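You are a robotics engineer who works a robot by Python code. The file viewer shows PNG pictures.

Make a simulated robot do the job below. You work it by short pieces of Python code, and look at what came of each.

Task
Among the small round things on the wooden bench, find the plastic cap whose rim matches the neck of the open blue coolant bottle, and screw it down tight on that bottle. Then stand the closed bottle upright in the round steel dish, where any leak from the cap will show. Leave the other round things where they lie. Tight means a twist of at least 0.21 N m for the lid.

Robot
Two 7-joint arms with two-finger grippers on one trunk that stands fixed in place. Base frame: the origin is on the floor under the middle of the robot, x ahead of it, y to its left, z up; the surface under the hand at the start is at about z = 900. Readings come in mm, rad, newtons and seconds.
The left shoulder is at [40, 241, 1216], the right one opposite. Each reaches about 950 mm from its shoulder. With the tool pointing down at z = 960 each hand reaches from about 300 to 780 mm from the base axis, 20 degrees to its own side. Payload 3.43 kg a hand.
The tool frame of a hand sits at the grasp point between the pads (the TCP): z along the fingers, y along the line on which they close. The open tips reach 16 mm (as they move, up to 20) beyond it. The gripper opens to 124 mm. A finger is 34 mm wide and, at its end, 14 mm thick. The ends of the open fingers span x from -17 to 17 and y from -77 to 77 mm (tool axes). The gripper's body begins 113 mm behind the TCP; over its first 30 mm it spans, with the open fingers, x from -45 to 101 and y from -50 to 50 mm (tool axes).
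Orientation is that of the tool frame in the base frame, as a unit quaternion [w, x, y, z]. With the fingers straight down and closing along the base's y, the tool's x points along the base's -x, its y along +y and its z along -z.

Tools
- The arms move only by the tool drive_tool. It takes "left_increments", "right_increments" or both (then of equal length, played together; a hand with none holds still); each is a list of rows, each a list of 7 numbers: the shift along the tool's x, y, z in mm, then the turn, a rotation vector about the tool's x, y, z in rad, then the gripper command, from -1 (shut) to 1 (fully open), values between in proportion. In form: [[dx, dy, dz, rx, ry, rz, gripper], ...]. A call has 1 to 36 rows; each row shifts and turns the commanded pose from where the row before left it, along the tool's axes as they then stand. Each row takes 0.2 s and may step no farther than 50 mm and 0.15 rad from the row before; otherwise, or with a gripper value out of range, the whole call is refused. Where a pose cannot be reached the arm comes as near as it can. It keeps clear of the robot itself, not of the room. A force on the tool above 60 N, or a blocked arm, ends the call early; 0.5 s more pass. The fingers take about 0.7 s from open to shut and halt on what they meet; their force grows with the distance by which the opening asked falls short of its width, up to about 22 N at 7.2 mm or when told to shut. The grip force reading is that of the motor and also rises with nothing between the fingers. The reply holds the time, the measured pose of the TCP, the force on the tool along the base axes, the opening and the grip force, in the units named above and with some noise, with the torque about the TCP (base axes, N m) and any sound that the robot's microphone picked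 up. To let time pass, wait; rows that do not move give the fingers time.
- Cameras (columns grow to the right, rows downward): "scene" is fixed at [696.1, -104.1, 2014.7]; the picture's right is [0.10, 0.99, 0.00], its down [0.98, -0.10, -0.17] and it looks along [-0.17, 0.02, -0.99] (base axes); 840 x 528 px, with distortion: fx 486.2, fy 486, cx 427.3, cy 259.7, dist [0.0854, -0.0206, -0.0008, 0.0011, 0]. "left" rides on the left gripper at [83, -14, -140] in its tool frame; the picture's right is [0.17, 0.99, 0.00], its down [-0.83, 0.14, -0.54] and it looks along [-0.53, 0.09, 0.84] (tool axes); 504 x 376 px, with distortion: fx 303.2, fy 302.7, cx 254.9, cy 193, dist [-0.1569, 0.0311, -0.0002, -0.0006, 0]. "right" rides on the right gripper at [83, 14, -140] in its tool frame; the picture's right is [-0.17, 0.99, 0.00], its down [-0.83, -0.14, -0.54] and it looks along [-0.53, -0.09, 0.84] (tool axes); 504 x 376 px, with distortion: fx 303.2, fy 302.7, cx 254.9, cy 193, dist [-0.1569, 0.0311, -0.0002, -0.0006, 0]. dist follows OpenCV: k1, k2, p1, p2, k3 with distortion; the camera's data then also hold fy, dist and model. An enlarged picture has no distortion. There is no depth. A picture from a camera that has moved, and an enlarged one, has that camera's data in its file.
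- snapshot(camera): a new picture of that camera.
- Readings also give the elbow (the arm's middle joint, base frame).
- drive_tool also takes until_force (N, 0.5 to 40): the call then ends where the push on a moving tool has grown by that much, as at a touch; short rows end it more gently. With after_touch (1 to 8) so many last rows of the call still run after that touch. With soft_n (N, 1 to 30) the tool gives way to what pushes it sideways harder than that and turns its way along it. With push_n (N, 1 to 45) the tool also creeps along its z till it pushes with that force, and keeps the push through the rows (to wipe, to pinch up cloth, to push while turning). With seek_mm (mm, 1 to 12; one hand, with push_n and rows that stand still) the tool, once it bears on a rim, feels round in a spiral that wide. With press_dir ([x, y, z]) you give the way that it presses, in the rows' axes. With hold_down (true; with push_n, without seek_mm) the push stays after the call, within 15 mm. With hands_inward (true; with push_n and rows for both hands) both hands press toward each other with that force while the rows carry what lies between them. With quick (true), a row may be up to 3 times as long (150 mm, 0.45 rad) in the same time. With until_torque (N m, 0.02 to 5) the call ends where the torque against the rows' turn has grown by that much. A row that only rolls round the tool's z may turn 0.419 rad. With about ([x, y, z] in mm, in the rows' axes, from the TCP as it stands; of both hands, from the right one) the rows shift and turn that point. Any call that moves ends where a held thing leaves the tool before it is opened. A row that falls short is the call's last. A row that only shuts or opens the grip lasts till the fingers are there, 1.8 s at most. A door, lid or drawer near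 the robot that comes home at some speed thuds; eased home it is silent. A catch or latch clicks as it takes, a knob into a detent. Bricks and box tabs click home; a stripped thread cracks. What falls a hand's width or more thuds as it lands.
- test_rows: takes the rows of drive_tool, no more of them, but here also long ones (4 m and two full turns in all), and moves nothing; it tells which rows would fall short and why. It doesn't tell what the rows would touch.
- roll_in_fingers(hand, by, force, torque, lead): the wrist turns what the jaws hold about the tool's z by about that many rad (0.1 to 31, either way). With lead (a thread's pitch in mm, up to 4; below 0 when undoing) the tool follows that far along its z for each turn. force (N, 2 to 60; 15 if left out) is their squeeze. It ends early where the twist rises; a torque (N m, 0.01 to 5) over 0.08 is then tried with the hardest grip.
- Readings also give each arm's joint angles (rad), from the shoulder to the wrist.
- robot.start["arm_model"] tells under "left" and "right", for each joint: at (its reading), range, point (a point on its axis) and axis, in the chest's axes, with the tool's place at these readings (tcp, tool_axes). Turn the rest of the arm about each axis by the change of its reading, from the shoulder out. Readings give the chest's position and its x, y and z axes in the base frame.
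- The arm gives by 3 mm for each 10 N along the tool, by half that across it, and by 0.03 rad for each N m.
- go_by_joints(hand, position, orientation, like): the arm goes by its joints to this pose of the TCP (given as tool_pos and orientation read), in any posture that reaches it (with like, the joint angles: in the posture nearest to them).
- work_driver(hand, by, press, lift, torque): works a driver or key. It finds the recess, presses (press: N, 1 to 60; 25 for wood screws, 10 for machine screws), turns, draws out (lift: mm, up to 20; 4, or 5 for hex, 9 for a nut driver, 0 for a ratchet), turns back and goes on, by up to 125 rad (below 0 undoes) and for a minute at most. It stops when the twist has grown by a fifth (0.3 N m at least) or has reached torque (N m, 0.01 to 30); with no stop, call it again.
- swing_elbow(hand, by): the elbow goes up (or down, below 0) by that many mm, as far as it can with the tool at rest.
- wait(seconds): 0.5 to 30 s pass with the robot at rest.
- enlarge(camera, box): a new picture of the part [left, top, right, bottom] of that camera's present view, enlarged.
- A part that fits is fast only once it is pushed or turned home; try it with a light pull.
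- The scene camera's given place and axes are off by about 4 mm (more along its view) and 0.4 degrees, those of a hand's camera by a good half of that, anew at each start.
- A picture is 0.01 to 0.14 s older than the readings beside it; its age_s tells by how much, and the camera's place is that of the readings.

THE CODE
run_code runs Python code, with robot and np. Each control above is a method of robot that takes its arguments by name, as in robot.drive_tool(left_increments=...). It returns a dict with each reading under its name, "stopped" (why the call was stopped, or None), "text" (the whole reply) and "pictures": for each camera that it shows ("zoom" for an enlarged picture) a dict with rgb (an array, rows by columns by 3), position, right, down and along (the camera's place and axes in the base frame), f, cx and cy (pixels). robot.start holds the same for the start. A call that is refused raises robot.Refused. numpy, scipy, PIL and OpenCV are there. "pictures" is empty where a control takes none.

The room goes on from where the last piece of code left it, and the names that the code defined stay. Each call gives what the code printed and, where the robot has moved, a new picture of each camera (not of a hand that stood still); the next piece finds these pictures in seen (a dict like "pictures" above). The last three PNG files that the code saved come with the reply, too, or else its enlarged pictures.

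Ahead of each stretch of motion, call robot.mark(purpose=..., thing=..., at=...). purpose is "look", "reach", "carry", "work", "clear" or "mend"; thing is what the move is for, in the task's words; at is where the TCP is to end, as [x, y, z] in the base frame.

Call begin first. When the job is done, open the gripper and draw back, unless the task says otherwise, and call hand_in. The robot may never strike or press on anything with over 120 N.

Request:
begin()

```text
The code runs in /workdir/runs/start0.
time_s: 0.0
left_tool_pos: [327.1, 96.1, 1290.9]
left_orientation: [-0.001, 0.04, 0.999, -0.001]
left_contact_force: [0.1, -0.7, -0.6]
left_moment: [0.0, 0.02, 0.01]
left_width: 124.0
left_finger_force: 0.0
left_joint angles: [2.152, 0.539, -1.253, 1.918, -1.805, 2.466, -2.585]
left_elbow: [312.2, 404.1, 1406.7]
right_tool_pos: [289.4, -178.1, 1284.6]
right_orientation: [0.0, 0.041, 0.999, 0.001]
right_contact_force: [0.0, -0.3, -0.2]
right_moment: [-0.01, 0.0, 0.02]
right_width: 123.8
right_finger_force: 0.1
right_joint angles: [2.271, 0.801, -1.333, 2.089, -1.674, 2.44, -2.499]
right_elbow: [246.0, -483.5, 1399.7]
chest position: [0.3, -1.0, 1215.9]
chest axes: [[1.0, 0.0, 0.0], [0.0, 1.0, 0.0], [0.0, 0.0, 1.0]]
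at 0 s; pictures: scene, right, left
```

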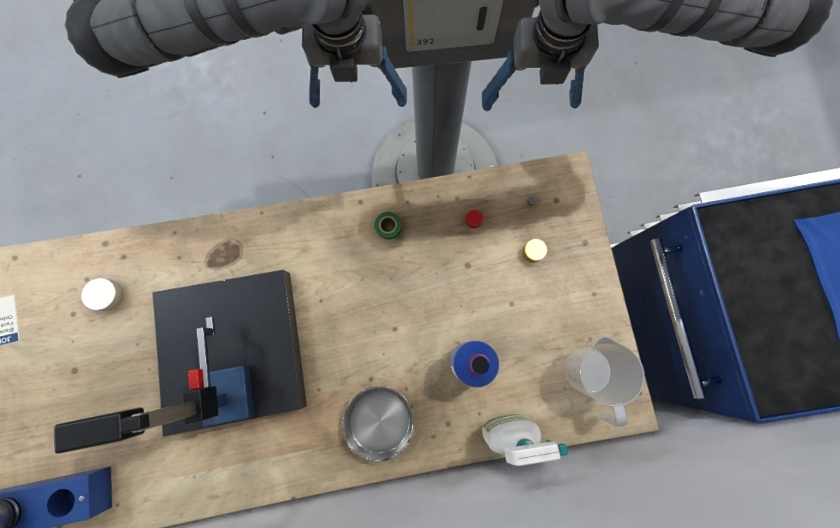

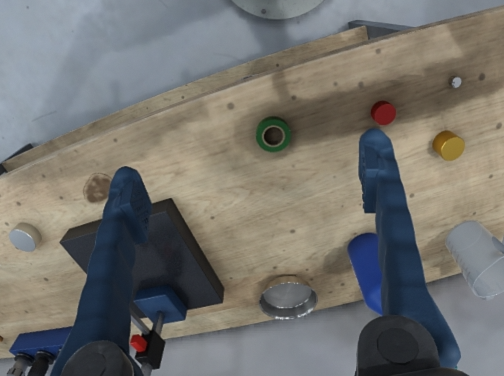

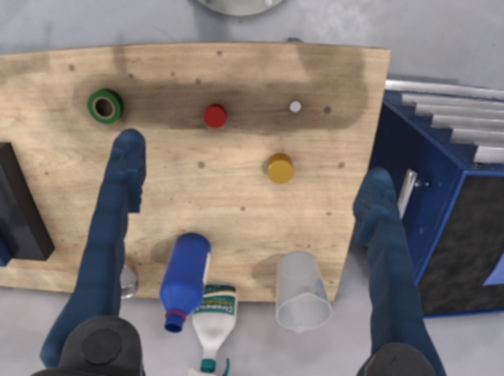

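```python
print(robot.start.keys())
for k,v in robot.start['pictures'].items():
    print(k,{a:(b if a!='rgb' else b.shape) for a,b in v.items()})
print(robot.start['arm_model'])
from PIL import Image
Z={}
def zoom(cam,box,name):
    r=robot.enlarge(camera=cam,box=box)
    p=r['pictures']['zoom']; Z[name]=p
    Image.fromarray(p['rgb']).save(name+'.png')
    print(name,{a:(b if a!='rgb' else b.shape) for a,b in p.items()})
    return p
zoom('scene',[430,320,570,420],'s_bottle')
zoom('scene',[440,180,580,280],'s_caps')
zoom('left',[130,220,260,350],'l_bottle')
```

```text
dict_keys(['stopped', 'text', 'time_s', 'left_tool_pos', 'left_orientation', 'left_contact_force', 'left_moment', 'left_width', 'left_finger_force', 'left_joint angles', 'left_elbow', 'right_tool_pos', 'right_orientation', 'right_contact_force', 'right_moment', 'right_width', 'right_finger_force', 'right_joint angles', 'right_elbow', 'chest position', 'chest axes', 'pictures', 'arm_model'])
scene {'position': array([ 696.1, -104.1, 2014.7]), 'right': array([0.1016, 0.9948, 0.    ]), 'down': array([ 0.98  , -0.1001, -0.1717]), 'along': array([-0.1708,  0.0174, -0.9851]), 'f': 486.2, 'cx': 427.3, 'cy': 259.7, 'fy': 486.0, 'dist': array([ 0.0854, -0.0206, -0.0008,  0.0011,  0.    ]), 'model': 'radial', 'age_s': 0.027, 'rgb': (528, 840, 3)}
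right {'position': array([ 207.8, -156.9, 1422.8]), 'right': array([2.462e-01, 9.693e-01, 8.000e-04]), 'down': array([ 0.8166, -0.2079,  0.5386]), 'along': array([ 0.5221, -0.132 , -0.8427]), 'f': 303.2, 'cx': 254.9, 'cy': 193.0, 'fy': 302.7, 'dist': array([-0.1569,  0.0311, -0.0002, -0.0006,  0.    ]), 'model': 'radial', 'age_s': 0.037, 'rgb': (376, 504, 3)}
left {'position': array([ 243.4,   90. , 1431.5]), 'right': array([-0.0862,  0.9963, -0.0034]), 'down': array([0.84  , 0.0745, 0.5374]), 'along': array([ 0.5357,  0.0435, -0.8432]), 'f': 303.2, 'cx': 254.9, 'cy': 193.0, 'fy': 302.7, 'dist': array([-0.1569,  0.0311, -0.0002, -0.0006,  0.    ]), 'model': 'radial', 'age_s': 0.034, 'rgb': (376, 504, 3)}
{'left': {'at': [2.15147, 0.53983, -1.25262, 1.91864, -1.80537, 2.46632, -2.58553], 'range': [[-1.15192, 2.96706], [-0.40143, 2.56563], [-2.56563, 2.56563], [0.03491, 2.51327], [-2.86234, 2.86234], [-2.86234, 2.86234], [-3.00197, 3.00197]], 'point': [[40.0, 168.3, 0.0], [40.0, 241.2, 0.0], [118.8, 297.7, 51.7], [310.1, 404.1, 188.9], [331.3, 310.3, 244.3], [326.3, 97.3, 320.6], [326.2, 97.2, 265.6]], 'axis': [[0.0, -1.0, 0.0], [-0.5487, 0.0, 0.8361], [-0.7172, -0.514, -0.4706], [0.6555, -0.2683, -0.7059], [0.0221, 0.9412, -0.3373], [0.5148, 0.6978, 0.498], [0.0011, 0.0023, 1.0]], 'slides': [False, False, False, False, False, False, False], 'tcp': [326.0, 96.8, 75.6], 'tool_axes': [[-0.9968, 0.0798, 0.0009], [0.0798, 0.9968, -0.0024], [-0.0011, -0.0023, -1.0]]}, 'right': {'at': [2.27067, 0.80111, -1.33378, 2.08951, -1.67429, 2.43997, -2.49966], 'range': [[-1.15192, 2.96706], [-0.40143, 2.56563], [-2.56563, 2.56563], [0.03491, 2.51327], [-2.86234, 2.86234], [-2.86234, 2.86234], [-3.00197, 3.00197]], 'point': [[40.0, -168.4, 0.0], [40.0, -241.3, 0.0], [98.5, -320.2, 49.2],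 [246.9, -483.2, 183.8], [274.6, -391.7, 240.3], [290.1, -178.3, 313.6], [290.1, -178.2, 258.6]], 'axis': [[0.0, -1.0, 0.0], [0.6441, 0.0, -0.7649], [0.5323, -0.7182, 0.4482], [-0.7551, -0.1634, 0.6349], [0.0685, 0.9435, 0.3243], [-0.4597, 0.7349, -0.4986], [-0.0005, 0.0019, -1.0]], 'slides': [False, False, False, False, False, False, False], 'tcp': [290.0, -177.8, 68.6], 'tool_axes': [[-0.9966, 0.0824, 0.0006], [0.0824, 0.9966, 0.0019], [-0.0005, 0.0019, -1.0]]}}
s_bottle {'position': array([ 696.1, -104.1, 2014.7]), 'right': array([0.1016, 0.9948, 0.    ]), 'down': array([ 0.98  , -0.1001, -0.1717]), 'along': array([-0.1708,  0.0174, -0.9851]), 'f': 2574.7, 'cx': 38.4, 'cy': -316.8, 'age_s': 0.027, 'rgb': (526, 840, 3)}
s_caps {'position': array([ 696.1, -104.1, 2014.7]), 'right': array([0.1016, 0.9948, 0.    ]), 'down': array([ 0.98  , -0.1001, -0.1717]), 'along': array([-0.1708,  0.0174, -0.9851]), 'f': 2560.3, 'cx': -11.9, 'cy': 418.8, 'age_s': 0.027, 'rgb': (526, 840, 3)}
l_bottle {'position': array([ 243.4,   90. , 1431.5]), 'right': array([-0.0862,  0.9963, -0.0034]), 'down': array([0.84  , 0.0745, 0.5374]), 'along': array([ 0.5357,  0.0435, -0.8432]), 'f': 801.6, 'cx': 422.5, 'cy': -71.6, 'age_s': 0.034, 'rgb': (376, 504, 3)}
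at 0 s; pictures: s_bottle.png, s_caps.png, l_bottle.png
```

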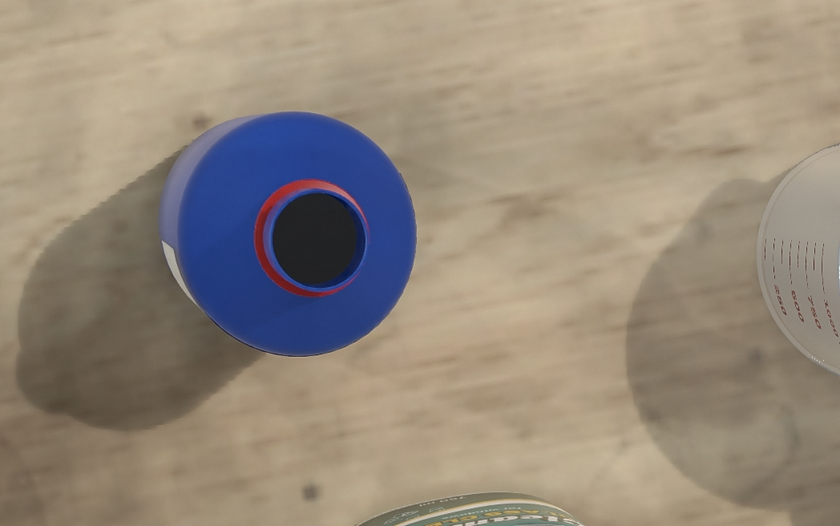

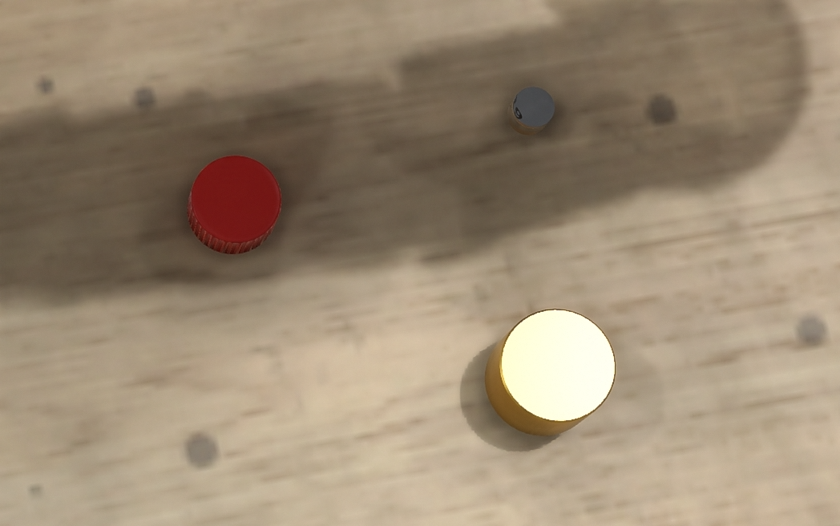

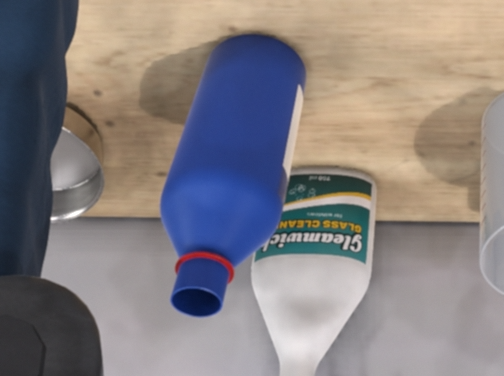

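```python
zoom('left',[185,85,315,195],'l_caps')
zoom('scene',[60,265,150,325],'s_white')
zoom('right',[350,60,480,175],'r_caps')
```

```text
l_caps {'position': array([ 243.4,   90. , 1431.5]), 'right': array([-0.0862,  0.9963, -0.0034]), 'down': array([0.84  , 0.0745, 0.5374]), 'along': array([ 0.5357,  0.0435, -0.8432]), 'f': 1007.0, 'cx': 268.6, 'cy': 369.7, 'age_s': 0.034, 'rgb': (376, 504, 3)}
s_white {'position': array([ 696.1, -104.1, 2014.7]), 'right': array([0.1016, 0.9948, 0.    ]), 'down': array([ 0.98  , -0.1001, -0.1717]), 'along': array([-0.1708,  0.0174, -0.9851]), 'f': 4363.0, 'cx': 3224.3, 'cy': -47.6, 'age_s': 0.027, 'rgb': (526, 840, 3)}
r_caps {'position': array([ 207.8, -156.9, 1422.8]), 'right': array([2.462e-01, 9.693e-01, 8.000e-04]), 'down': array([ 0.8166, -0.2079,  0.5386]), 'along': array([ 0.5221, -0.132 , -0.8427]), 'f': 853.5, 'cx': -246.1, 'cy': 427.8, 'age_s': 0.037, 'rgb': (376, 504, 3)}
at 0 s; pictures: l_caps.png, s_white.png, r_caps.png
```

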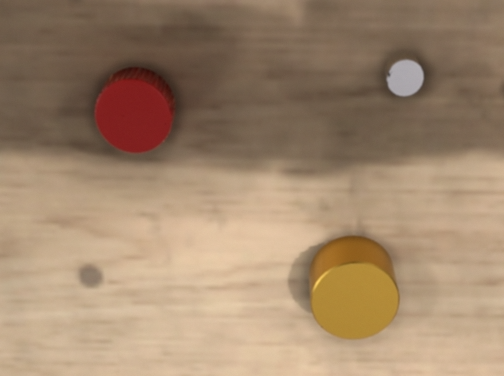

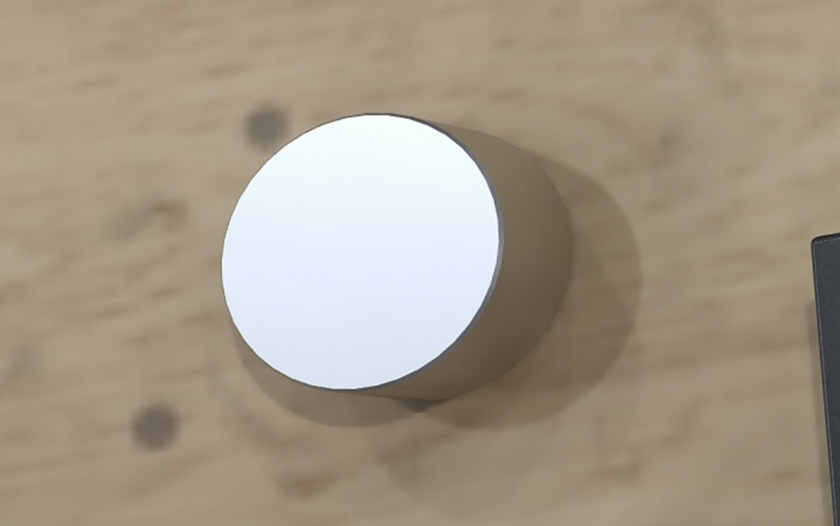

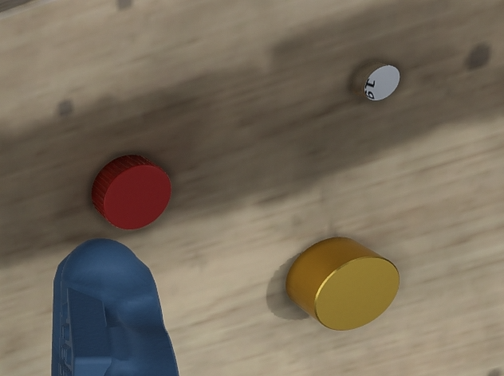

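```python
zoom('right',[0,205,70,265],'r_white')
zoom('scene',[320,375,440,470],'s_dish')
zoom('right',[245,225,400,335],'r_dish')
```

```text
r_white {'position': array([ 207.8, -156.9, 1422.8]), 'right': array([2.462e-01, 9.693e-01, 8.000e-04]), 'down': array([ 0.8166, -0.2079,  0.5386]), 'along': array([ 0.5221, -0.132 , -0.8427]), 'f': 1621.3, 'cx': 1555.5, 'cy': -66.5, 'age_s': 0.037, 'rgb': (376, 504, 3)}
s_dish {'position': array([ 696.1, -104.1, 2014.7]), 'right': array([0.1016, 0.9948, 0.    ]), 'down': array([ 0.98  , -0.1001, -0.1717]), 'along': array([-0.1708,  0.0174, -0.9851]), 'f': 2748.0, 'cx': 685.3, 'cy': -647.0, 'age_s': 0.027, 'rgb': (526, 840, 3)}
r_dish {'position': array([ 207.8, -156.9, 1422.8]), 'right': array([2.462e-01, 9.693e-01, 8.000e-04]), 'down': array([ 0.8166, -0.2079,  0.5386]), 'along': array([ 0.5221, -0.132 , -0.8427]), 'f': 914.4, 'cx': 30.8, 'cy': -92.0, 'age_s': 0.037, 'rgb': (376, 504, 3)}
at 0 s; pictures: r_white.png, s_dish.png, r_dish.png
```

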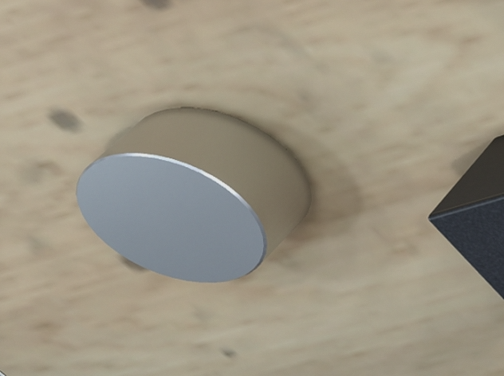

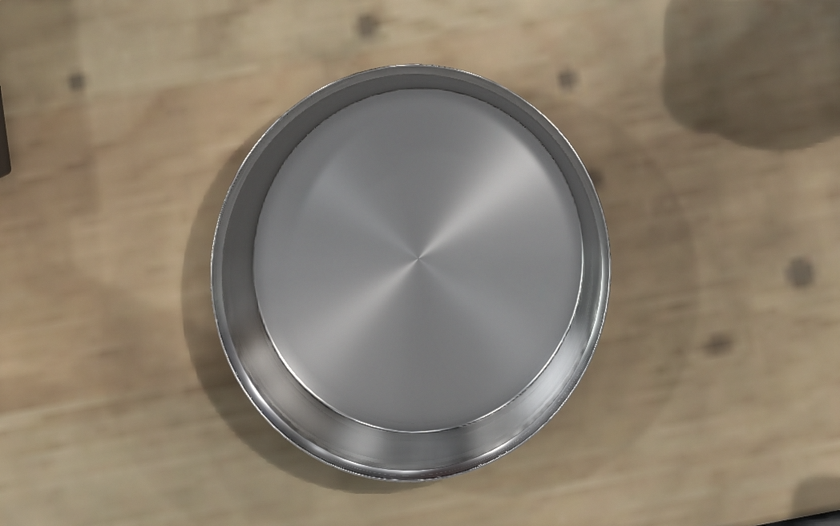

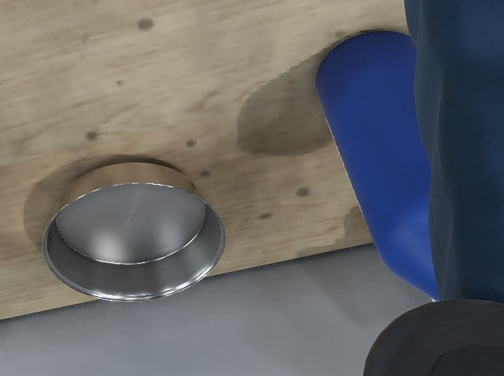

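```python
import cv2
from scipy.spatial.transform import Rotation as Rot
from scipy.optimize import least_squares
def ray(p,u,v):
    if 'dist' in p and p.get('dist') is not None:
        K=np.array([[p['f'],0,p['cx']],[0,p.get('fy',p['f']),p['cy']],[0,0,1]])
        x,y=cv2.undistortPointsIter(np.array([[[u,v]]],float),K,np.array(p['dist']),None,None,(3,100,1e-9))[0,0]
    else:
        x,y=(u-p['cx'])/p['f'],(v-p['cy'])/p['f']
    d=np.array(p['along'])+x*np.array(p['right'])+y*np.array(p['down'])
    return np.array(p['position'],float),d/np.linalg.norm(d)
def proj(p,P):
    P=np.atleast_2d(P)-p['position']
    x=P@p['right']/(P@p['along']); y=P@p['down']/(P@p['along'])
    if 'dist' in p and p.get('dist') is not None:
        k1,k2,p1,p2,k3=p['dist']; r2=x*x+y*y
        s=1+k1*r2+k2*r2*r2+k3*r2**3
        x,y=x*s+2*p1*x*y+p2*(r2+2*x*x), y*s+p1*(r2+2*y*y)+2*p2*x*y
    return np.c_[p['cx']+p['f']*x,p['cy']+p.get('fy',p['f'])*y]
def onz(p,u,v,z):
    o,d=ray(p,u,v); return o+d*(z-o[2])/d[2]
def tri(*obs):
    A=np.zeros((3,3));b=np.zeros(3);R=[]
    for p,u,v in obs:
        o,d=ray(p,u,v);M=np.eye(3)-np.outer(d,d);A+=M;b+=M@o;R.append((o,M))
    X=np.linalg.solve(A,b)
    return X,[round(float(np.linalg.norm(M@(X-o))),1) for o,M in R]
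np.set_printoptions(precision=3,suppress=True)
print('red top',tri((Z['s_caps'],235.5,199),(Z['l_caps'],134.5,115.5),(Z['r_caps'],137,197)))
print('red top',tri((Z['l_caps'],134.5,115.5),(Z['r_caps'],137,197)))
print('gold top',tri((Z['s_caps'],558,365),(Z['l_caps'],354.5,301),(Z['r_caps'],357,293)))
print('gold top',tri((Z['l_caps'],354.5,301),(Z['r_caps'],357,293)))
print('pin',tri((Z['s_caps'],534,107),(Z['l_caps'],405,78),(Z['r_caps'],382,83)))
print('knot',tri((Z['s_caps'],201,450),(Z['l_caps'],91,275)))
print('neck',tri((Z['s_bottle'],316,238),(Z['l_bottle'],197,301)))
```

```text
red top (array([419.759,  31.956, 913.614]), [3.0, 1.3, 3.5])
red top (array([424.074,  31.783, 903.963]), [0.0, 0.0])
gold top (array([511.119, 159.917, 927.948]), [3.2, 1.7, 3.6])
gold top (array([517.315, 162.032, 918.137]), [0.7, 0.7])
pin (array([389.676, 171.536, 905.904]), [3.1, 1.6, 3.4])
knot (array([525.705,   7.294, 897.598]), [0.6, 0.6])
neck (array([ 740.698,  -14.884, 1121.744]), [0.9, 0.9])
at 0 s; pictures: none, as the robot has not moved
```

```python
S=robot.start['pictures']
def dia(p,a,b,z): return np.linalg.norm(onz(p,*a,z)-onz(p,*b,z))
print('red d',dia(Z['s_caps'],(190,199),(281,199),915),dia(Z['l_caps'],(95.5,115),(174,115),915))
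print('gold d',dia(Z['s_caps'],(500,365),(616,365),928))
print('neck d',dia(Z['s_bottle'],(263,238),(369,238),1122),'inner',dia(Z['s_bottle'],(272,238),(365,238),1122))
print('body d',dia(Z['s_bottle'],(297,112),(297,357),1060), onz(Z['s_bottle'],297,234,1060))
print('dish centre',tri((Z['s_dish'],418,259),(Z['r_dish'],131,219)))
print('dish rim',tri((Z['s_dish'],411,272),(Z['r_dish'],134,242)))
print('dish d',dia(Z['s_dish'],(211,272),(611,272),935),dia(Z['s_dish'],(254,260),(583,260),902), onz(Z['s_dish'],418,259,902))
for n,(u,v,z) in dict(tape=(388,225,915),jugbase=(588,368,900),jugtop=(611,372,1040),spray=(505,432,900),plate1=(290,271,925),plate2=(305,408,925),plate3=(153,292,925),c1=(586,151,900),c2=(658,431,900),c3=(0,247,900),c4=(165,527,900)).items():
    print(n,onz(S['scene'],u,v,z))
zoom('scene',[30,250,330,470],'s_press')
zoom('scene',[440,320,680,490],'s_spray')
zoom('right',[40,180,250,376],'r_press')
```

```text
red d 40.27922235622875 41.161246418898216
gold d 50.1624885718967
neck d 35.95681507166284 inner 31.547016996836273
body d 87.0097861932655 [ 741.931  -14.498 1060.   ]
dish centre (array([ 846.637, -227.213,  912.975]), [4.3, 4.3])
dish rim (array([ 848.058, -227.456,  934.943]), [3.8, 3.8])
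dish d 150.74770185357053 127.87158565135148 [ 848.223 -224.125  902.   ]
tape [ 414.743 -167.186  915.   ]
jugbase [781.113 244.359 900.   ]
jugtop [ 781.76   242.678 1040.   ]
spray [897.308  44.411 900.   ]
plate1 [ 501.515 -395.241  925.   ]
plate2 [ 800.836 -377.703  925.   ]
plate3 [ 517.861 -692.574  925.   ]
c1 [279.241 319.16  900.   ]
c2 [923.376 368.31  900.   ]
c3 [  377.944 -1030.275   900.   ]
c4 [1002.364 -676.795  900.   ]
s_press {'position': array([ 696.1, -104.1, 2014.7]), 'right': array([0.102, 0.995, 0.   ]), 'down': array([ 0.98 , -0.1  , -0.172]), 'along': array([-0.171,  0.017, -0.985]), 'f': 1180.1, 'cx': 998.8, 'cy': 23.3, 'age_s': 0.027, 'rgb': (526, 840, 3)}
s_spray {'position': array([ 696.1, -104.1, 2014.7]), 'right': array([0.102, 0.995, 0.   ]), 'down': array([ 0.98 , -0.1  , -0.172]), 'along': array([-0.171,  0.017, -0.985]), 'f': 1526.1, 'cx': 13.0, 'cy': -185.5, 'age_s': 0.027, 'rgb': (526, 840, 3)}
r_press {'position': array([ 207.8, -156.9, 1422.8]), 'right': array([0.246, 0.969, 0.001]), 'down': array([ 0.817, -0.208,  0.539]), 'along': array([ 0.522, -0.132, -0.843]), 'f': 501.5, 'cx': 462.5, 'cy': 23.3, 'age_s': 0.037, 'rgb': (376, 504, 3)}
at 0 s; pictures: s_press.png, s_spray.png, r_press.png
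```

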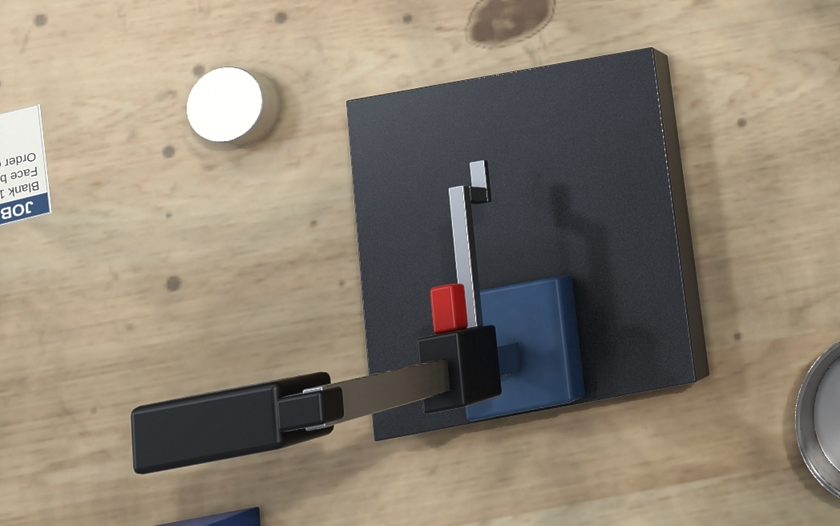

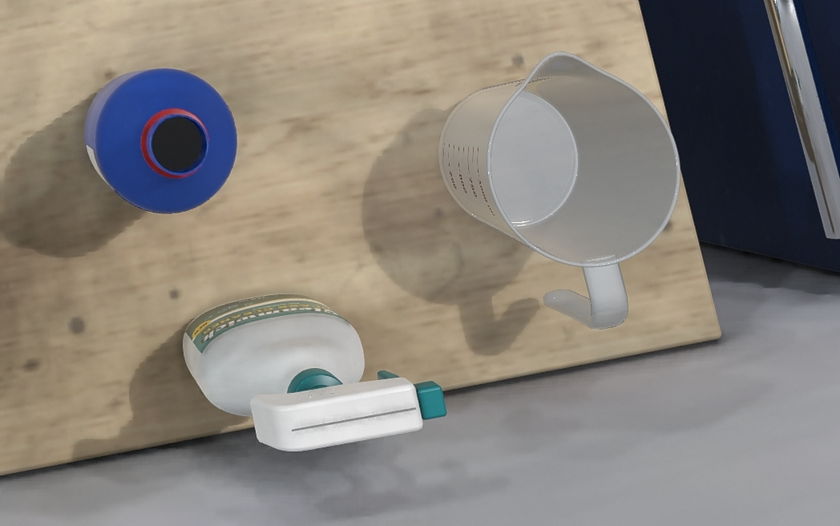

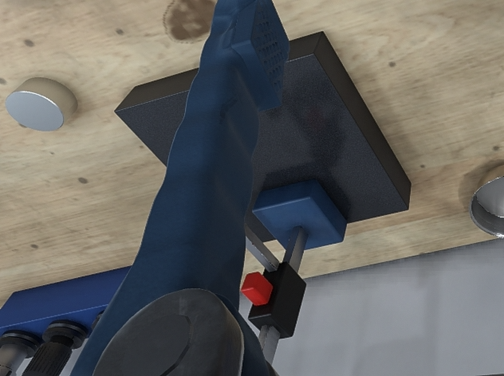

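```python
AM=robot.start['arm_model']; CH=np.array([0,0,1216.])
def fk(h,q):
    m=AM[h];R=np.eye(3);t=np.zeros(3);pts=[]
    for i in range(7):
        p=np.array(m['point'][i]);a=np.array(m['axis'][i]);a=a/np.linalg.norm(a)
        pts.append(R@p+t+CH)
        Ri=Rot.from_rotvec(a*(q[i]-m['at'][i])).as_matrix()
        t=R@(p-Ri@p)+t;R=R@Ri
    return R@np.array(m['tcp'])+t+CH,R@np.array(m['tool_axes']).T,np.array(pts)
def q2R(q): return Rot.from_quat([q[1],q[2],q[3],q[0]]).as_matrix()
def R2q(R):
    x,y,z,w=Rot.from_matrix(R).as_quat();return [w,x,y,z]
def ik(h,P,R,q0,w=0.5):
    rg=np.array(AM[h]['range']);q0=np.clip(q0,rg[:,0]+.01,rg[:,1]-.01)
    def f(q):
        p,r,_=fk(h,q)
        return np.r_[p-P,300*Rot.from_matrix(r@R.T).as_rotvec(),w*(q-q0)]
    s=least_squares(f,q0,bounds=(rg[:,0],rg[:,1]))
    return s.x,np.linalg.norm(s.fun[:6])
def side(yaw,pitch,up=True):
    y,p=np.radians([yaw,pitch])
    z=np.array([np.cos(y)*np.cos(p),np.sin(y)*np.cos(p),-np.sin(p)])
    x=np.array([np.cos(y)*np.sin(p),np.sin(y)*np.sin(p),np.cos(p)])*(1 if up else -1)
    return np.c_[x,np.cross(z,x),z]
def down(yaw):
    return Rot.from_euler('z',yaw,degrees=True).as_matrix()@np.diag([-1.,1,-1])
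rng=np.random.default_rng(0)
def sols(h,P,R,n=20):
    rg=np.array(AM[h]['range']);out=[]
    for i in range(n):
        q,e=ik(h,np.array(P,float),R,rng.uniform(rg[:,0],rg[:,1]) if i else np.array(AM[h]['at']))
        if e<1: out.append(q);print(i,q,fk(h,q)[2][3])
    return out
for h in AM:
    p=np.array(AM[h]['point']);print(np.linalg.norm(p[3]-p[1]),np.linalg.norm(p[5]-p[3]))
for up in (True,False):
    print(up);sols('right',[741,-15,1010],side(30,15,up),14)
print('left on bottle in place');sols('left',[741,-15,1122],down(0),4)
```

```text
367.6596659956053 334.26571765587926
367.56721834244144 334.18301871878526
True
1 [ 1.501  0.532 -1.869  1.622  2.862  0.658  1.607] [ 369.375 -401.201 1183.581]
7 [ 1.053  0.523 -1.232  1.622  0.363 -0.679 -1.979] [ 333.573 -398.861 1060.774]
10 [ 0.565  0.047 -0.353  1.622  0.656 -0.966 -3.002] [ 260.879 -247.843  922.277]
False
4 [ 0.53  -0.072 -0.224  1.622  0.666 -1.028 -0.007] [ 250.645 -208.21   916.605]
5 [ 0.507 -0.343  0.058  1.622  0.654 -1.158 -0.313] [ 235.017 -120.021  929.01 ]
6 [ 1.577  0.507 -1.981  1.622  0.011 -0.67   2.09 ] [ 374.156 -394.073 1205.631]
left on bottle in place
at 0 s; pictures: none, as the robot has not moved
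```

```python
from scipy.spatial.transform import Slerp
def track(h,q,poses,n=12,verbose=True):
    q=np.array(q,float)
    for P,R in poses:
        p0,r0,_=fk(h,q);sl=Slerp([0,1],Rot.from_matrix([r0,R]));em=0
        for s in np.linspace(0,1,n+1)[1:]:
            q,e=ik(h,p0+(np.array(P)-p0)*s,sl(s).as_matrix(),q,w=2);em=max(em,e)
        if verbose: print('  ',np.round(P),q,'elbow',np.round(fk(h,q)[2][3]),'err',round(em,1))
    return q
for yaw,yw,pitch in [(30,35,20),(45,50,20),(40,45,25)]:
    print(yaw,pitch)
    R=side(yaw,pitch,False);G=np.array([741,-15,1015.])
    track('right',AM['right']['at'],[(G-130*R[:,2],R),(G,R),([580,-40,1015],side(yw,pitch,False)),([848,-224,1070],side(15,pitch,False)),([848,-224,1017],side(15,pitch,False))])
for yaw in (0,-30,-60):
    print('left',yaw)
    track('left',AM['left']['at'],[([420,32,1000],down(yaw)),([420,32,920],down(yaw)),([450,60,1160],down(yaw)),([580,-40,1160],down(yaw)),([580,-40,1125],down(yaw))])
zoom('scene',[280,0,620,130],'s_hands')
zoom('scene',[355,195,425,255],'s_tape')
zoom('right',[240,105,310,165],'r_tape')
```

```text
30 20
   [ 635.  -76. 1059.] [ 0.856  0.733 -0.879  2.062 -2.862  1.027 -2.779] elbow [ 271. -468. 1042.] err 16.4
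   [ 741.  -15. 1015.] [ 0.967  0.462 -1.005  1.602 -2.862  0.816 -2.785] elbow [ 329. -381. 1037.] err 10.4
   [ 580  -40 1015] [ 0.573  0.636 -0.708  2.148 -2.862  1.021 -3.002] elbow [ 226. -442.  971.] err 25.2
   [ 848 -224 1070] [ 1.034  0.549 -0.779  1.322 -2.714  0.809 -3.002] elbow [ 330. -414. 1069.] err 0.0
   [ 848 -224 1017] [ 0.956  0.529 -0.774  1.28  -2.73   0.703 -2.978] elbow [ 320. -407. 1045.] err 0.0
45 20
   [ 655. -101. 1059.] [ 1.279  0.934 -1.4    1.9   -2.301  0.439 -2.788] elbow [ 274. -517. 1151.] err 0.0
   [ 741.  -15. 1015.] [ 1.279  0.59  -1.452  1.5   -2.27   0.357 -2.835] elbow [ 349. -419. 1127.] err 0.0
   [ 580  -40 1015] [ 1.052  0.886 -1.293  2.076 -2.633  0.539 -2.657] elbow [ 265. -506. 1097.] err 0.0
   [ 848 -224 1070] [ 1.253  0.667 -1.205  1.322 -2.645  0.64  -2.634] elbow [ 334. -445. 1131.] err 0.0
   [ 848 -224 1017] [ 1.157  0.643 -1.18   1.28  -2.72   0.559 -2.579] elbow [ 329. -438. 1102.] err 0.0
40 25
   [ 651.  -91. 1070.] [ 1.334  0.89  -1.393  1.958 -2.482  0.689 -2.655] elbow [ 288. -507. 1162.] err 0.0
   [ 741.  -15. 1015.] [ 1.297  0.567 -1.434  1.538 -2.464  0.563 -2.705] elbow [ 355. -412. 1132.] err 0.0
   [ 580  -40 1015] [ 1.151  0.863 -1.367  2.119 -2.757  0.738 -2.539] elbow [ 281. -500. 1115.] err 0.0
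   [ 848 -224 1070] [ 1.367  0.667 -1.339  1.29  -2.501  0.686 -2.681] elbow [ 342. -444. 1161.] err 0.0
   [ 848 -224 1017] [ 1.274  0.649 -1.324  1.257 -2.574  0.607 -2.62 ] elbow [ 339. -438. 1132.] err 0.0
left 0
   [ 420   32 1000] [ 1.579  0.424 -1.497  1.987 -2.199  2.009 -2.244] elbow [ 387.  364. 1221.] err 0.0
   [420  32 920] [ 1.443  0.426 -1.577  1.979 -2.311  1.9   -2.197] elbow [ 384.  364. 1172.] err 0.0
   [ 450   60 1160] [ 1.889  0.452 -1.429  1.791 -2.011  2.218 -2.535] elbow [ 364.  374. 1327.] err 0.0
   [ 580  -40 1160] [ 1.909  0.038 -1.574  1.043 -2.042  2.175 -2.873] elbow [ 386.  224. 1338.] err 0.0
   [ 580  -40 1125] [ 1.845  0.06  -1.565  1.105 -2.063  2.12  -2.807] elbow [ 394.  232. 1316.] err 0.0
left -30
   [ 420   32 1000] [ 1.624  0.426 -1.545  1.987 -2.14   1.945 -2.736] elbow [ 386.  364. 1235.] err 0.0
   [420  32 920] [ 1.489  0.425 -1.628  1.98  -2.255  1.837 -2.685] elbow [ 385.  364. 1186.] err 0.0
   [ 450   60 1160] [ 2.011  0.46  -1.581  1.791 -1.83   2.045 -3.002] elbow [ 350.  376. 1361.] err 0.0
   [ 580  -40 1160] [ 2.117  0.112 -1.887  1.321 -1.571  1.703 -3.002] elbow [ 359.  253. 1399.] err 46.5
   [ 580  -40 1125] [ 2.074  0.102 -1.914  1.321 -1.571  1.663 -3.002] elbow [ 367.  249. 1384.] err 37.0
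left -60
   [ 420   32 1000] [ 2.131  0.301 -2.099  2.034 -1.571  1.241 -3.002] elbow [ 351.  324. 1393.] err 14.8
   [420  32 920] [ 1.988  0.258 -2.183  1.98  -1.658  1.144 -2.974] elbow [ 377.  310. 1346.] err 0.0
   [ 450   60 1160] [ 2.294  0.443 -1.885  2.055 -1.571  1.507 -3.002] elbow [ 304.  372. 1436.] err 83.4
   [ 580  -40 1160] [ 2.223  0.177 -1.973  1.669 -1.571  1.347 -3.002] elbow [ 338.  278. 1428.] err 126.1
   [ 580  -40 1125] [ 2.191  0.159 -2.016  1.669 -1.571  1.3   -3.002] elbow [ 346.  271. 1418.] err 115.7
s_hands {'position': array([ 696.1, -104.1, 2014.7]), 'right': array([0.102, 0.995, 0.   ]), 'down': array([ 0.98 , -0.1  , -0.172]), 'along': array([-0.171,  0.017, -0.985]), 'f': 1221.0, 'cx': 365.4, 'cy': 661.1, 'age_s': 0.027, 'rgb': (526, 840, 3)}
s_tape {'position': array([ 696.1, -104.1, 2014.7]), 'right': array([0.102, 0.995, 0.   ]), 'down': array([ 0.98 , -0.1  , -0.172]), 'along': array([-0.171,  0.017, -0.985]), 'f': 4263.7, 'cx': 746.5, 'cy': 566.5, 'age_s': 0.027, 'rgb': (526, 840, 3)}
r_tape {'position': array([ 207.8, -156.9, 1422.8]), 'right': array([0.246, 0.969, 0.001]), 'down': array([ 0.817, -0.208,  0.539]), 'along': array([ 0.522, -0.132, -0.843]), 'f': 1848.5, 'cx': 126.7, 'cy': 547.8, 'age_s': 0.037, 'rgb': (376, 504, 3)}
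at 0 s; pictures: s_hands.png, s_tape.png, r_tape.png
```

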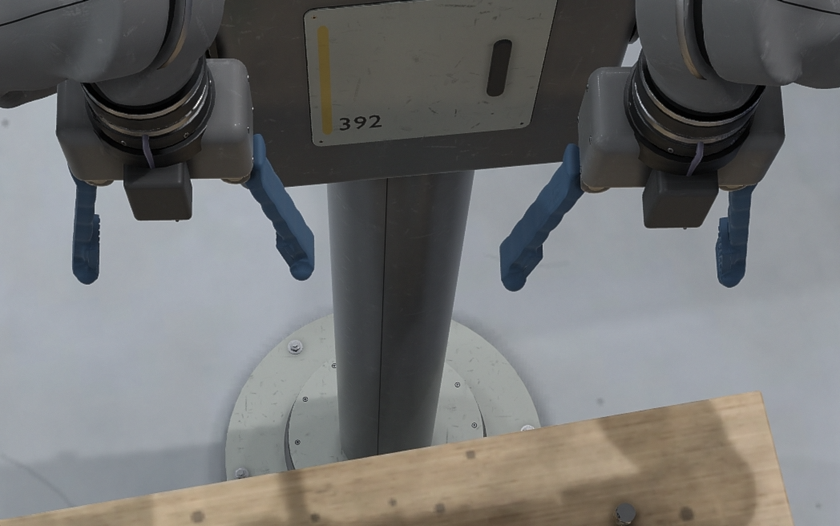

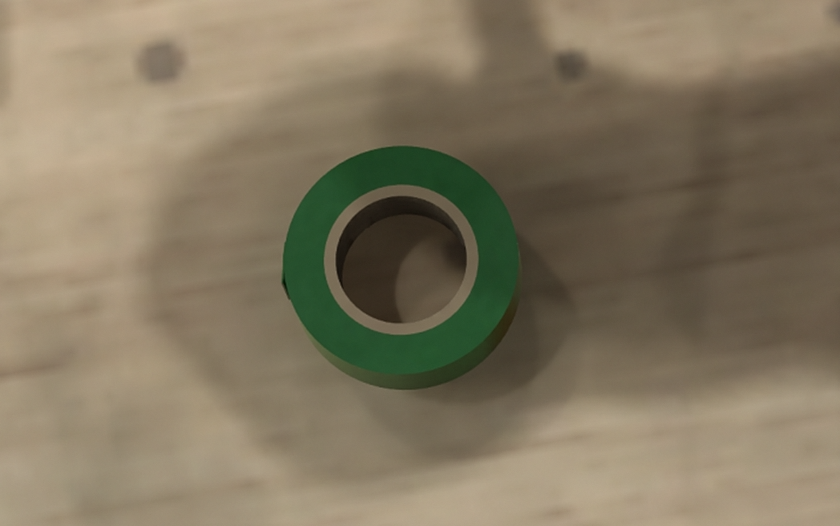

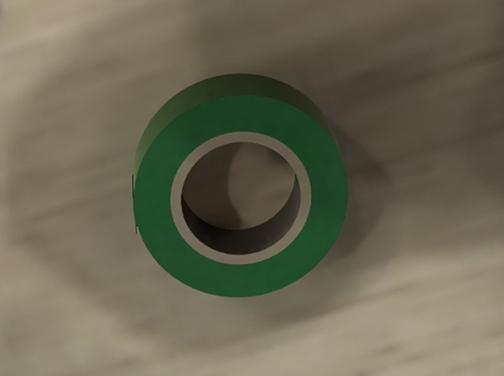

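```python
zoom('scene',[295,35,425,120],'s_fing')
zoom('right',[70,150,190,300],'r_f1')
zoom('right',[330,115,450,265],'r_f2')
```

```text
s_fing {'position': array([ 696.1, -104.1, 2014.7]), 'right': array([0.102, 0.995, 0.   ]), 'down': array([ 0.98 , -0.1  , -0.172]), 'along': array([-0.171,  0.017, -0.985]), 'f': 3086.2, 'cx': 842.3, 'cy': 1401.5, 'age_s': 0.027, 'rgb': (526, 840, 3)}
r_f1 {'position': array([ 207.8, -156.9, 1422.8]), 'right': array([0.246, 0.969, 0.001]), 'down': array([ 0.817, -0.208,  0.539]), 'along': array([ 0.522, -0.132, -0.843]), 'f': 702.1, 'cx': 560.5, 'cy': 106.3, 'age_s': 0.037, 'rgb': (376, 504, 3)}
r_f2 {'position': array([ 207.8, -156.9, 1422.8]), 'right': array([0.246, 0.969, 0.001]), 'down': array([ 0.817, -0.208,  0.539]), 'along': array([ 0.522, -0.132, -0.843]), 'f': 699.1, 'cx': -80.2, 'cy': 195.7, 'age_s': 0.037, 'rgb': (376, 504, 3)}
at 0 s; pictures: s_fing.png, r_f1.png, r_f2.png
```

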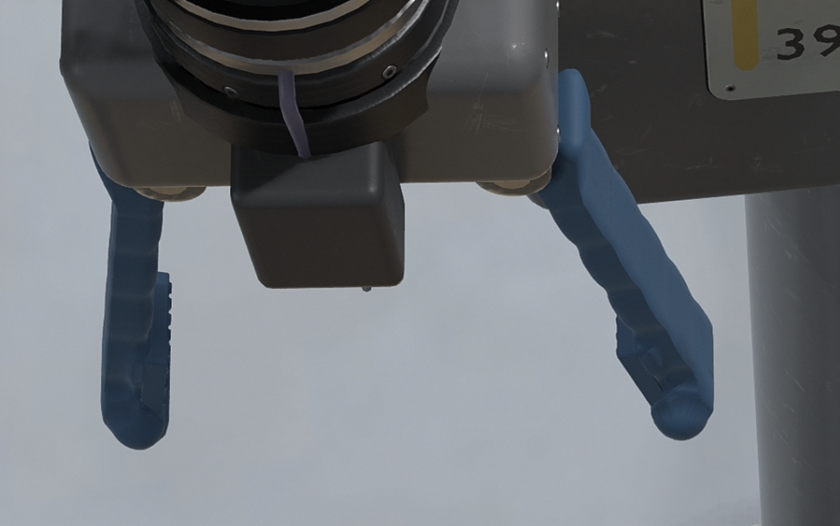

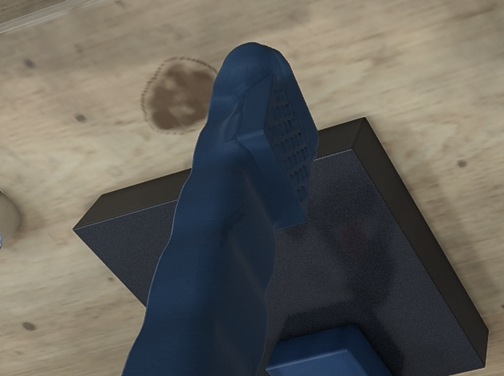

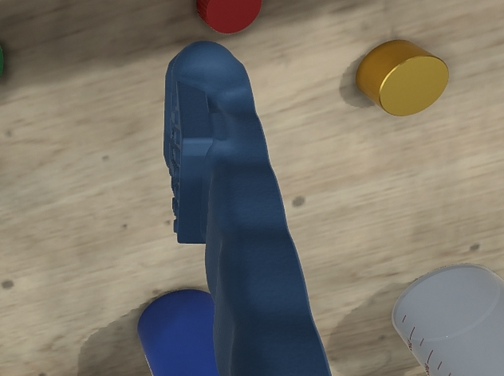

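```python
from scipy.interpolate import CubicSpline, PchipInterpolator
last=robot.start
def meas(h,r=None):
    r=r or last
    return np.array(r[h+'_tool_pos'],float),q2R(r[h+'_orientation'])
CMD={h:meas(h) for h in ('left','right')}
def gcmd(w): return float(np.clip(w/62-1,-1,1))
def to_rows(start,poses):
    p,R=start;rows=[]
    for P,Rn,g in poses:
        rows.append([*(R.T@(np.array(P)-p)),*Rot.from_matrix(R.T@Rn).as_rotvec(),g]);p,R=np.array(P,float),Rn
    return [[float(x) for x in r] for r in rows]
def ease(n,a=0.25):
    t=(np.arange(n)+.5)/n
    v=np.minimum(1,np.minimum(t,1-t)/a);return np.cumsum(v)/v.sum()
def bez(pts,s):
    pts=[np.array(p,float) for p in pts]
    while len(pts)>1: pts=[a+(b-a)*s for a,b in zip(pts,pts[1:])]
    return pts[0]
def slerp(R0,R1,s): return R0@Rot.from_rotvec(s*Rot.from_matrix(R0.T@R1).as_rotvec()).as_matrix()
def chk(rows):
    a=np.array(rows);return round(np.linalg.norm(a[:,:3],axis=1).max(),1),round(np.linalg.norm(a[:,3:6],axis=1).max(),3),len(a)
def mk(L=None,Rr=None):
    kw={}
    if L: kw['left_increments']=to_rows(CMD['left'],L)
    if Rr: kw['right_increments']=to_rows(CMD['right'],Rr)
    return kw
def test(L=None,Rr=None):
    kw=mk(L,Rr);print({k:chk(v) for k,v in kw.items()});print(robot.test_rows(**kw)['text'])
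LOG=[]
def go(L=None,Rr=None,**o):
    global last
    last=robot.drive_tool(**mk(L,Rr),**o);LOG.append(last);print(last['text'])
    for h,P in (('left',L),('right',Rr)):
        if P:
            CMD[h]=meas(h) if last['stopped'] else (np.array(P[-1][0],float),P[-1][1])
            p,R=meas(h);print(h,'meas-cmd',p-P[-1][0],Rot.from_matrix(R@P[-1][1].T).as_rotvec())
    return last
n=20;ss=ease(n,.2)
RG=side(40,25,False);G=np.array([741.5,-15,1015.])
pl,Rl=CMD['left'];pr,Rr_=CMD['right']
L1=[(bez([pl,[410,40,1180],[420,32,985]],s),slerp(Rl,down(125),s),gcmd(124+(70-124)*s)) for s in ss]
R1=[(bez([pr,G-300*RG[:,2],G-125*RG[:,2]],s),slerp(Rr_,RG,s),1.) for s in ss]
test(L1,R1)
track('left',AM['left']['at'],[([420,32,985],down(125)),([420,32,920],down(125)),([470,30,1160],down(220)),([570,-40,1170],down(295)),([570,-40,1125],down(295)),([570,-40,1125],down(150)),([570,-40,1125],down(0))])
```

```text
{'left_increments': (np.float64(23.0), np.float64(0.141), 20), 'right_increments': (np.float64(32.6), np.float64(0.084), 20)}
every row is in reach
   [420  32 985] [ 1.317  0.384 -1.253  1.99  -2.594  2.374 -0.303] elbow [ 382.  351. 1138.] err 0.0
   [420  32 920] [ 1.194  0.396 -1.303  1.979 -2.674  2.274 -0.28 ] elbow [ 368.  355. 1095.] err 0.0
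   [ 470   30 1160] [ 1.612  0.278 -1.084  1.675 -2.766  2.862  0.834] elbow [ 399.  315. 1246.] err 0.0
   [ 570  -40 1170] [ 1.688 -0.005 -1.118  1.079 -2.862  2.733  1.914] elbow [ 402.  211. 1272.] err 0.0
   [ 570  -40 1125] [ 1.591  0.017 -1.112  1.159 -2.859  2.659  2.003] elbow [ 406.  219. 1237.] err 0.0
   [ 570  -40 1125] [ 1.767  0.072 -1.424  1.159 -2.262  2.253 -0.219] elbow [ 400.  237. 1292.] err 0.0
   [ 570  -40 1125] [ 1.902  0.076 -1.654  1.159 -1.922  2.028 -2.737] elbow [ 388.  238. 1333.] err 0.0
at 0 s; pictures: scene
```

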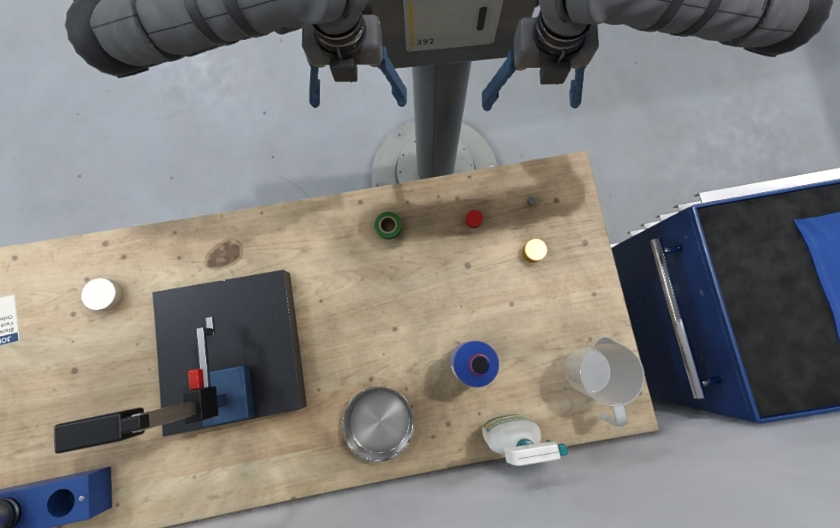

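```python
VIEWS=[]
def qz(cam,box):
    return robot.enlarge(camera=cam,box=[int(b) for b in box])['pictures']['zoom']
def tiles(cam,tag):
    out=[]
    if cam=='scene': boxes=[[x,y,x+200,y+126] for x in (300,470) for y in (150,260,370)]
    else: boxes=[[x,y,x+200,y+150] for x in (0,152,304) for y in (0,113,226)]
    for b in boxes: out.append(qz(cam,b))
    VIEWS.append(dict(cam=cam,tag=tag,tiles=out,pose=None if cam=='scene' else meas(cam)))
for c in ('scene','left','right'): tiles(c,'start')
robot.mark(purpose='reach',thing='red plastic cap (left hand) and blue coolant bottle (right hand)',at=[420,32,985])
go(L1,R1)
```

```text
time_s: 4.5
left_tool_pos: [419.2, 32.2, 984.6]
left_orientation: [0.0, 0.886, -0.463, -0.002]
left_contact_force: [0.2, 0.1, 0.5]
left_moment: [-0.01, -0.02, -0.01]
left_width: 70.4
left_finger_force: 0.0
left_joint angles: [1.372, 0.393, -1.309, 1.984, -2.496, 2.283, -0.237]
left_elbow: [387.0, 354.1, 1153.2]
right_tool_pos: [653.4, -86.9, 1066.9]
right_orientation: [0.505, -0.287, 0.793, 0.182]
right_contact_force: [-0.2, -0.7, -0.1]
right_moment: [0.01, -0.02, 0.03]
right_width: 123.8
right_finger_force: 0.0
right_joint angles: [1.323, 0.874, -1.384, 1.944, -2.491, 0.698, -2.658]
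right_elbow: [291.9, -500.7, 1155.7]
left joints allow a turn about the tool's z of: [3.142, -3.491]
right joints allow a turn about the tool's z of: [6.283, -1.047]
chest position: [0.3, -1.0, 1215.9]
chest axes: [[1.0, 0.0, 0.0], [0.0, 1.0, 0.0], [0.0, 0.0, 1.0]]
left meas-cmd [-0.8  0.2 -0.4] [ 0.002  0.004 -0.003]
right meas-cmd [-1.316  0.92  -0.927] [-0.001 -0.    -0.004]
at 4 s; pictures: scene, right, left, 043_zoom.png, 044_zoom.png, 045_zoom.png
```

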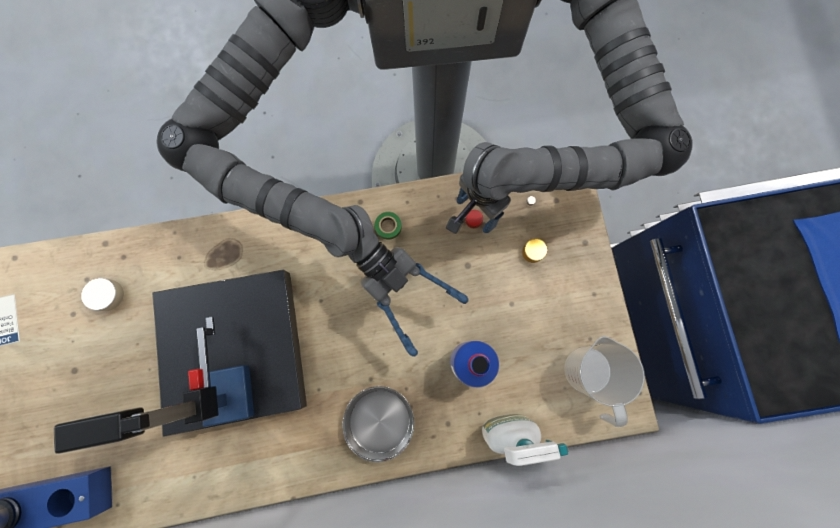

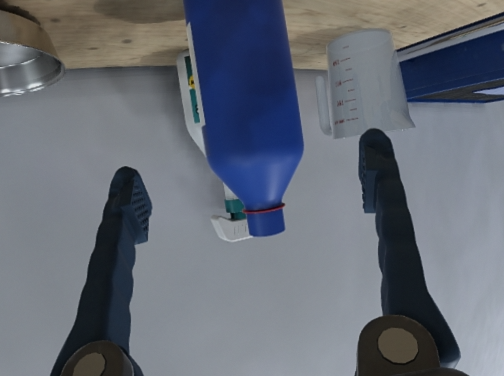

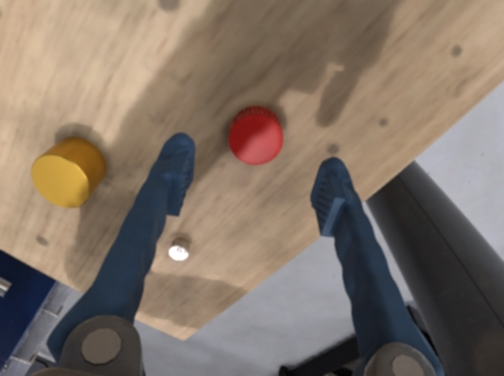

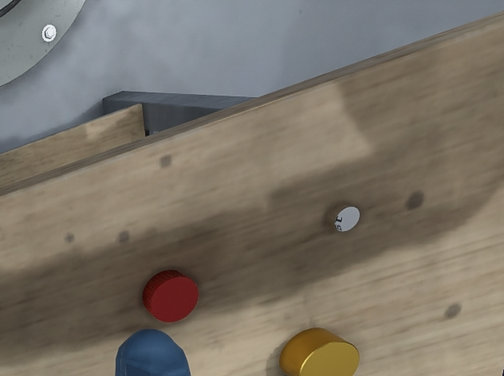

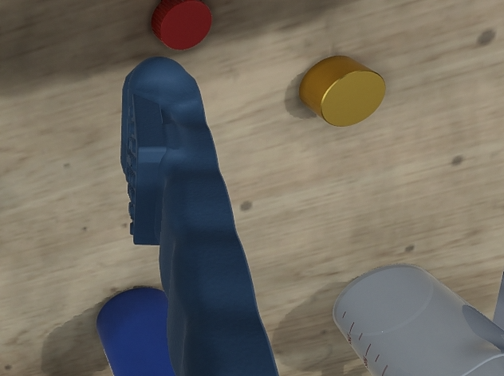

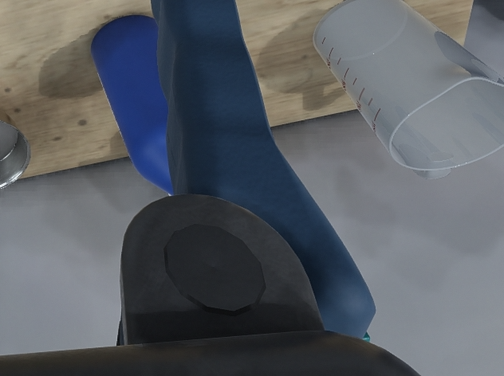

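```python
for c in ('left','right'): tiles(c,'pre')
S1=dict(seen)
zoom('left',[205,97,305,172],'l_cap1')
zoom('right',[205,160,325,250],'r_neck1')
zoom('right',[110,0,390,250],'r_bot1')
```

```text
l_cap1 {'position': array([ 478.3,  -29.1, 1126.5]), 'right': array([-0.715, -0.699,  0.001]), 'down': array([-0.588,  0.601,  0.542]), 'along': array([-0.379,  0.387, -0.841]), 'f': 1481.2, 'cx': 251.2, 'cy': 479.3, 'age_s': 0.049, 'rgb': (376, 504, 3)}
r_neck1 {'position': array([ 519.7, -180.4, 1052.9]), 'right': array([-0.577,  0.802,  0.15 ]), 'down': array([-0.014, -0.194,  0.981]), 'along': array([0.816, 0.564, 0.124]), 'f': 1249.1, 'cx': 209.1, 'cy': 137.5, 'age_s': 0.019, 'rgb': (376, 504, 3)}
r_bot1 {'position': array([ 519.7, -180.4, 1052.9]), 'right': array([-0.577,  0.802,  0.15 ]), 'down': array([-0.014, -0.194,  0.981]), 'along': array([0.816, 0.564, 0.124]), 'f': 414.5, 'cx': 259.5, 'cy': 294.7, 'age_s': 0.019, 'rgb': (376, 504, 3)}
at 4 s; pictures: l_cap1.png, r_neck1.png, r_bot1.png
```

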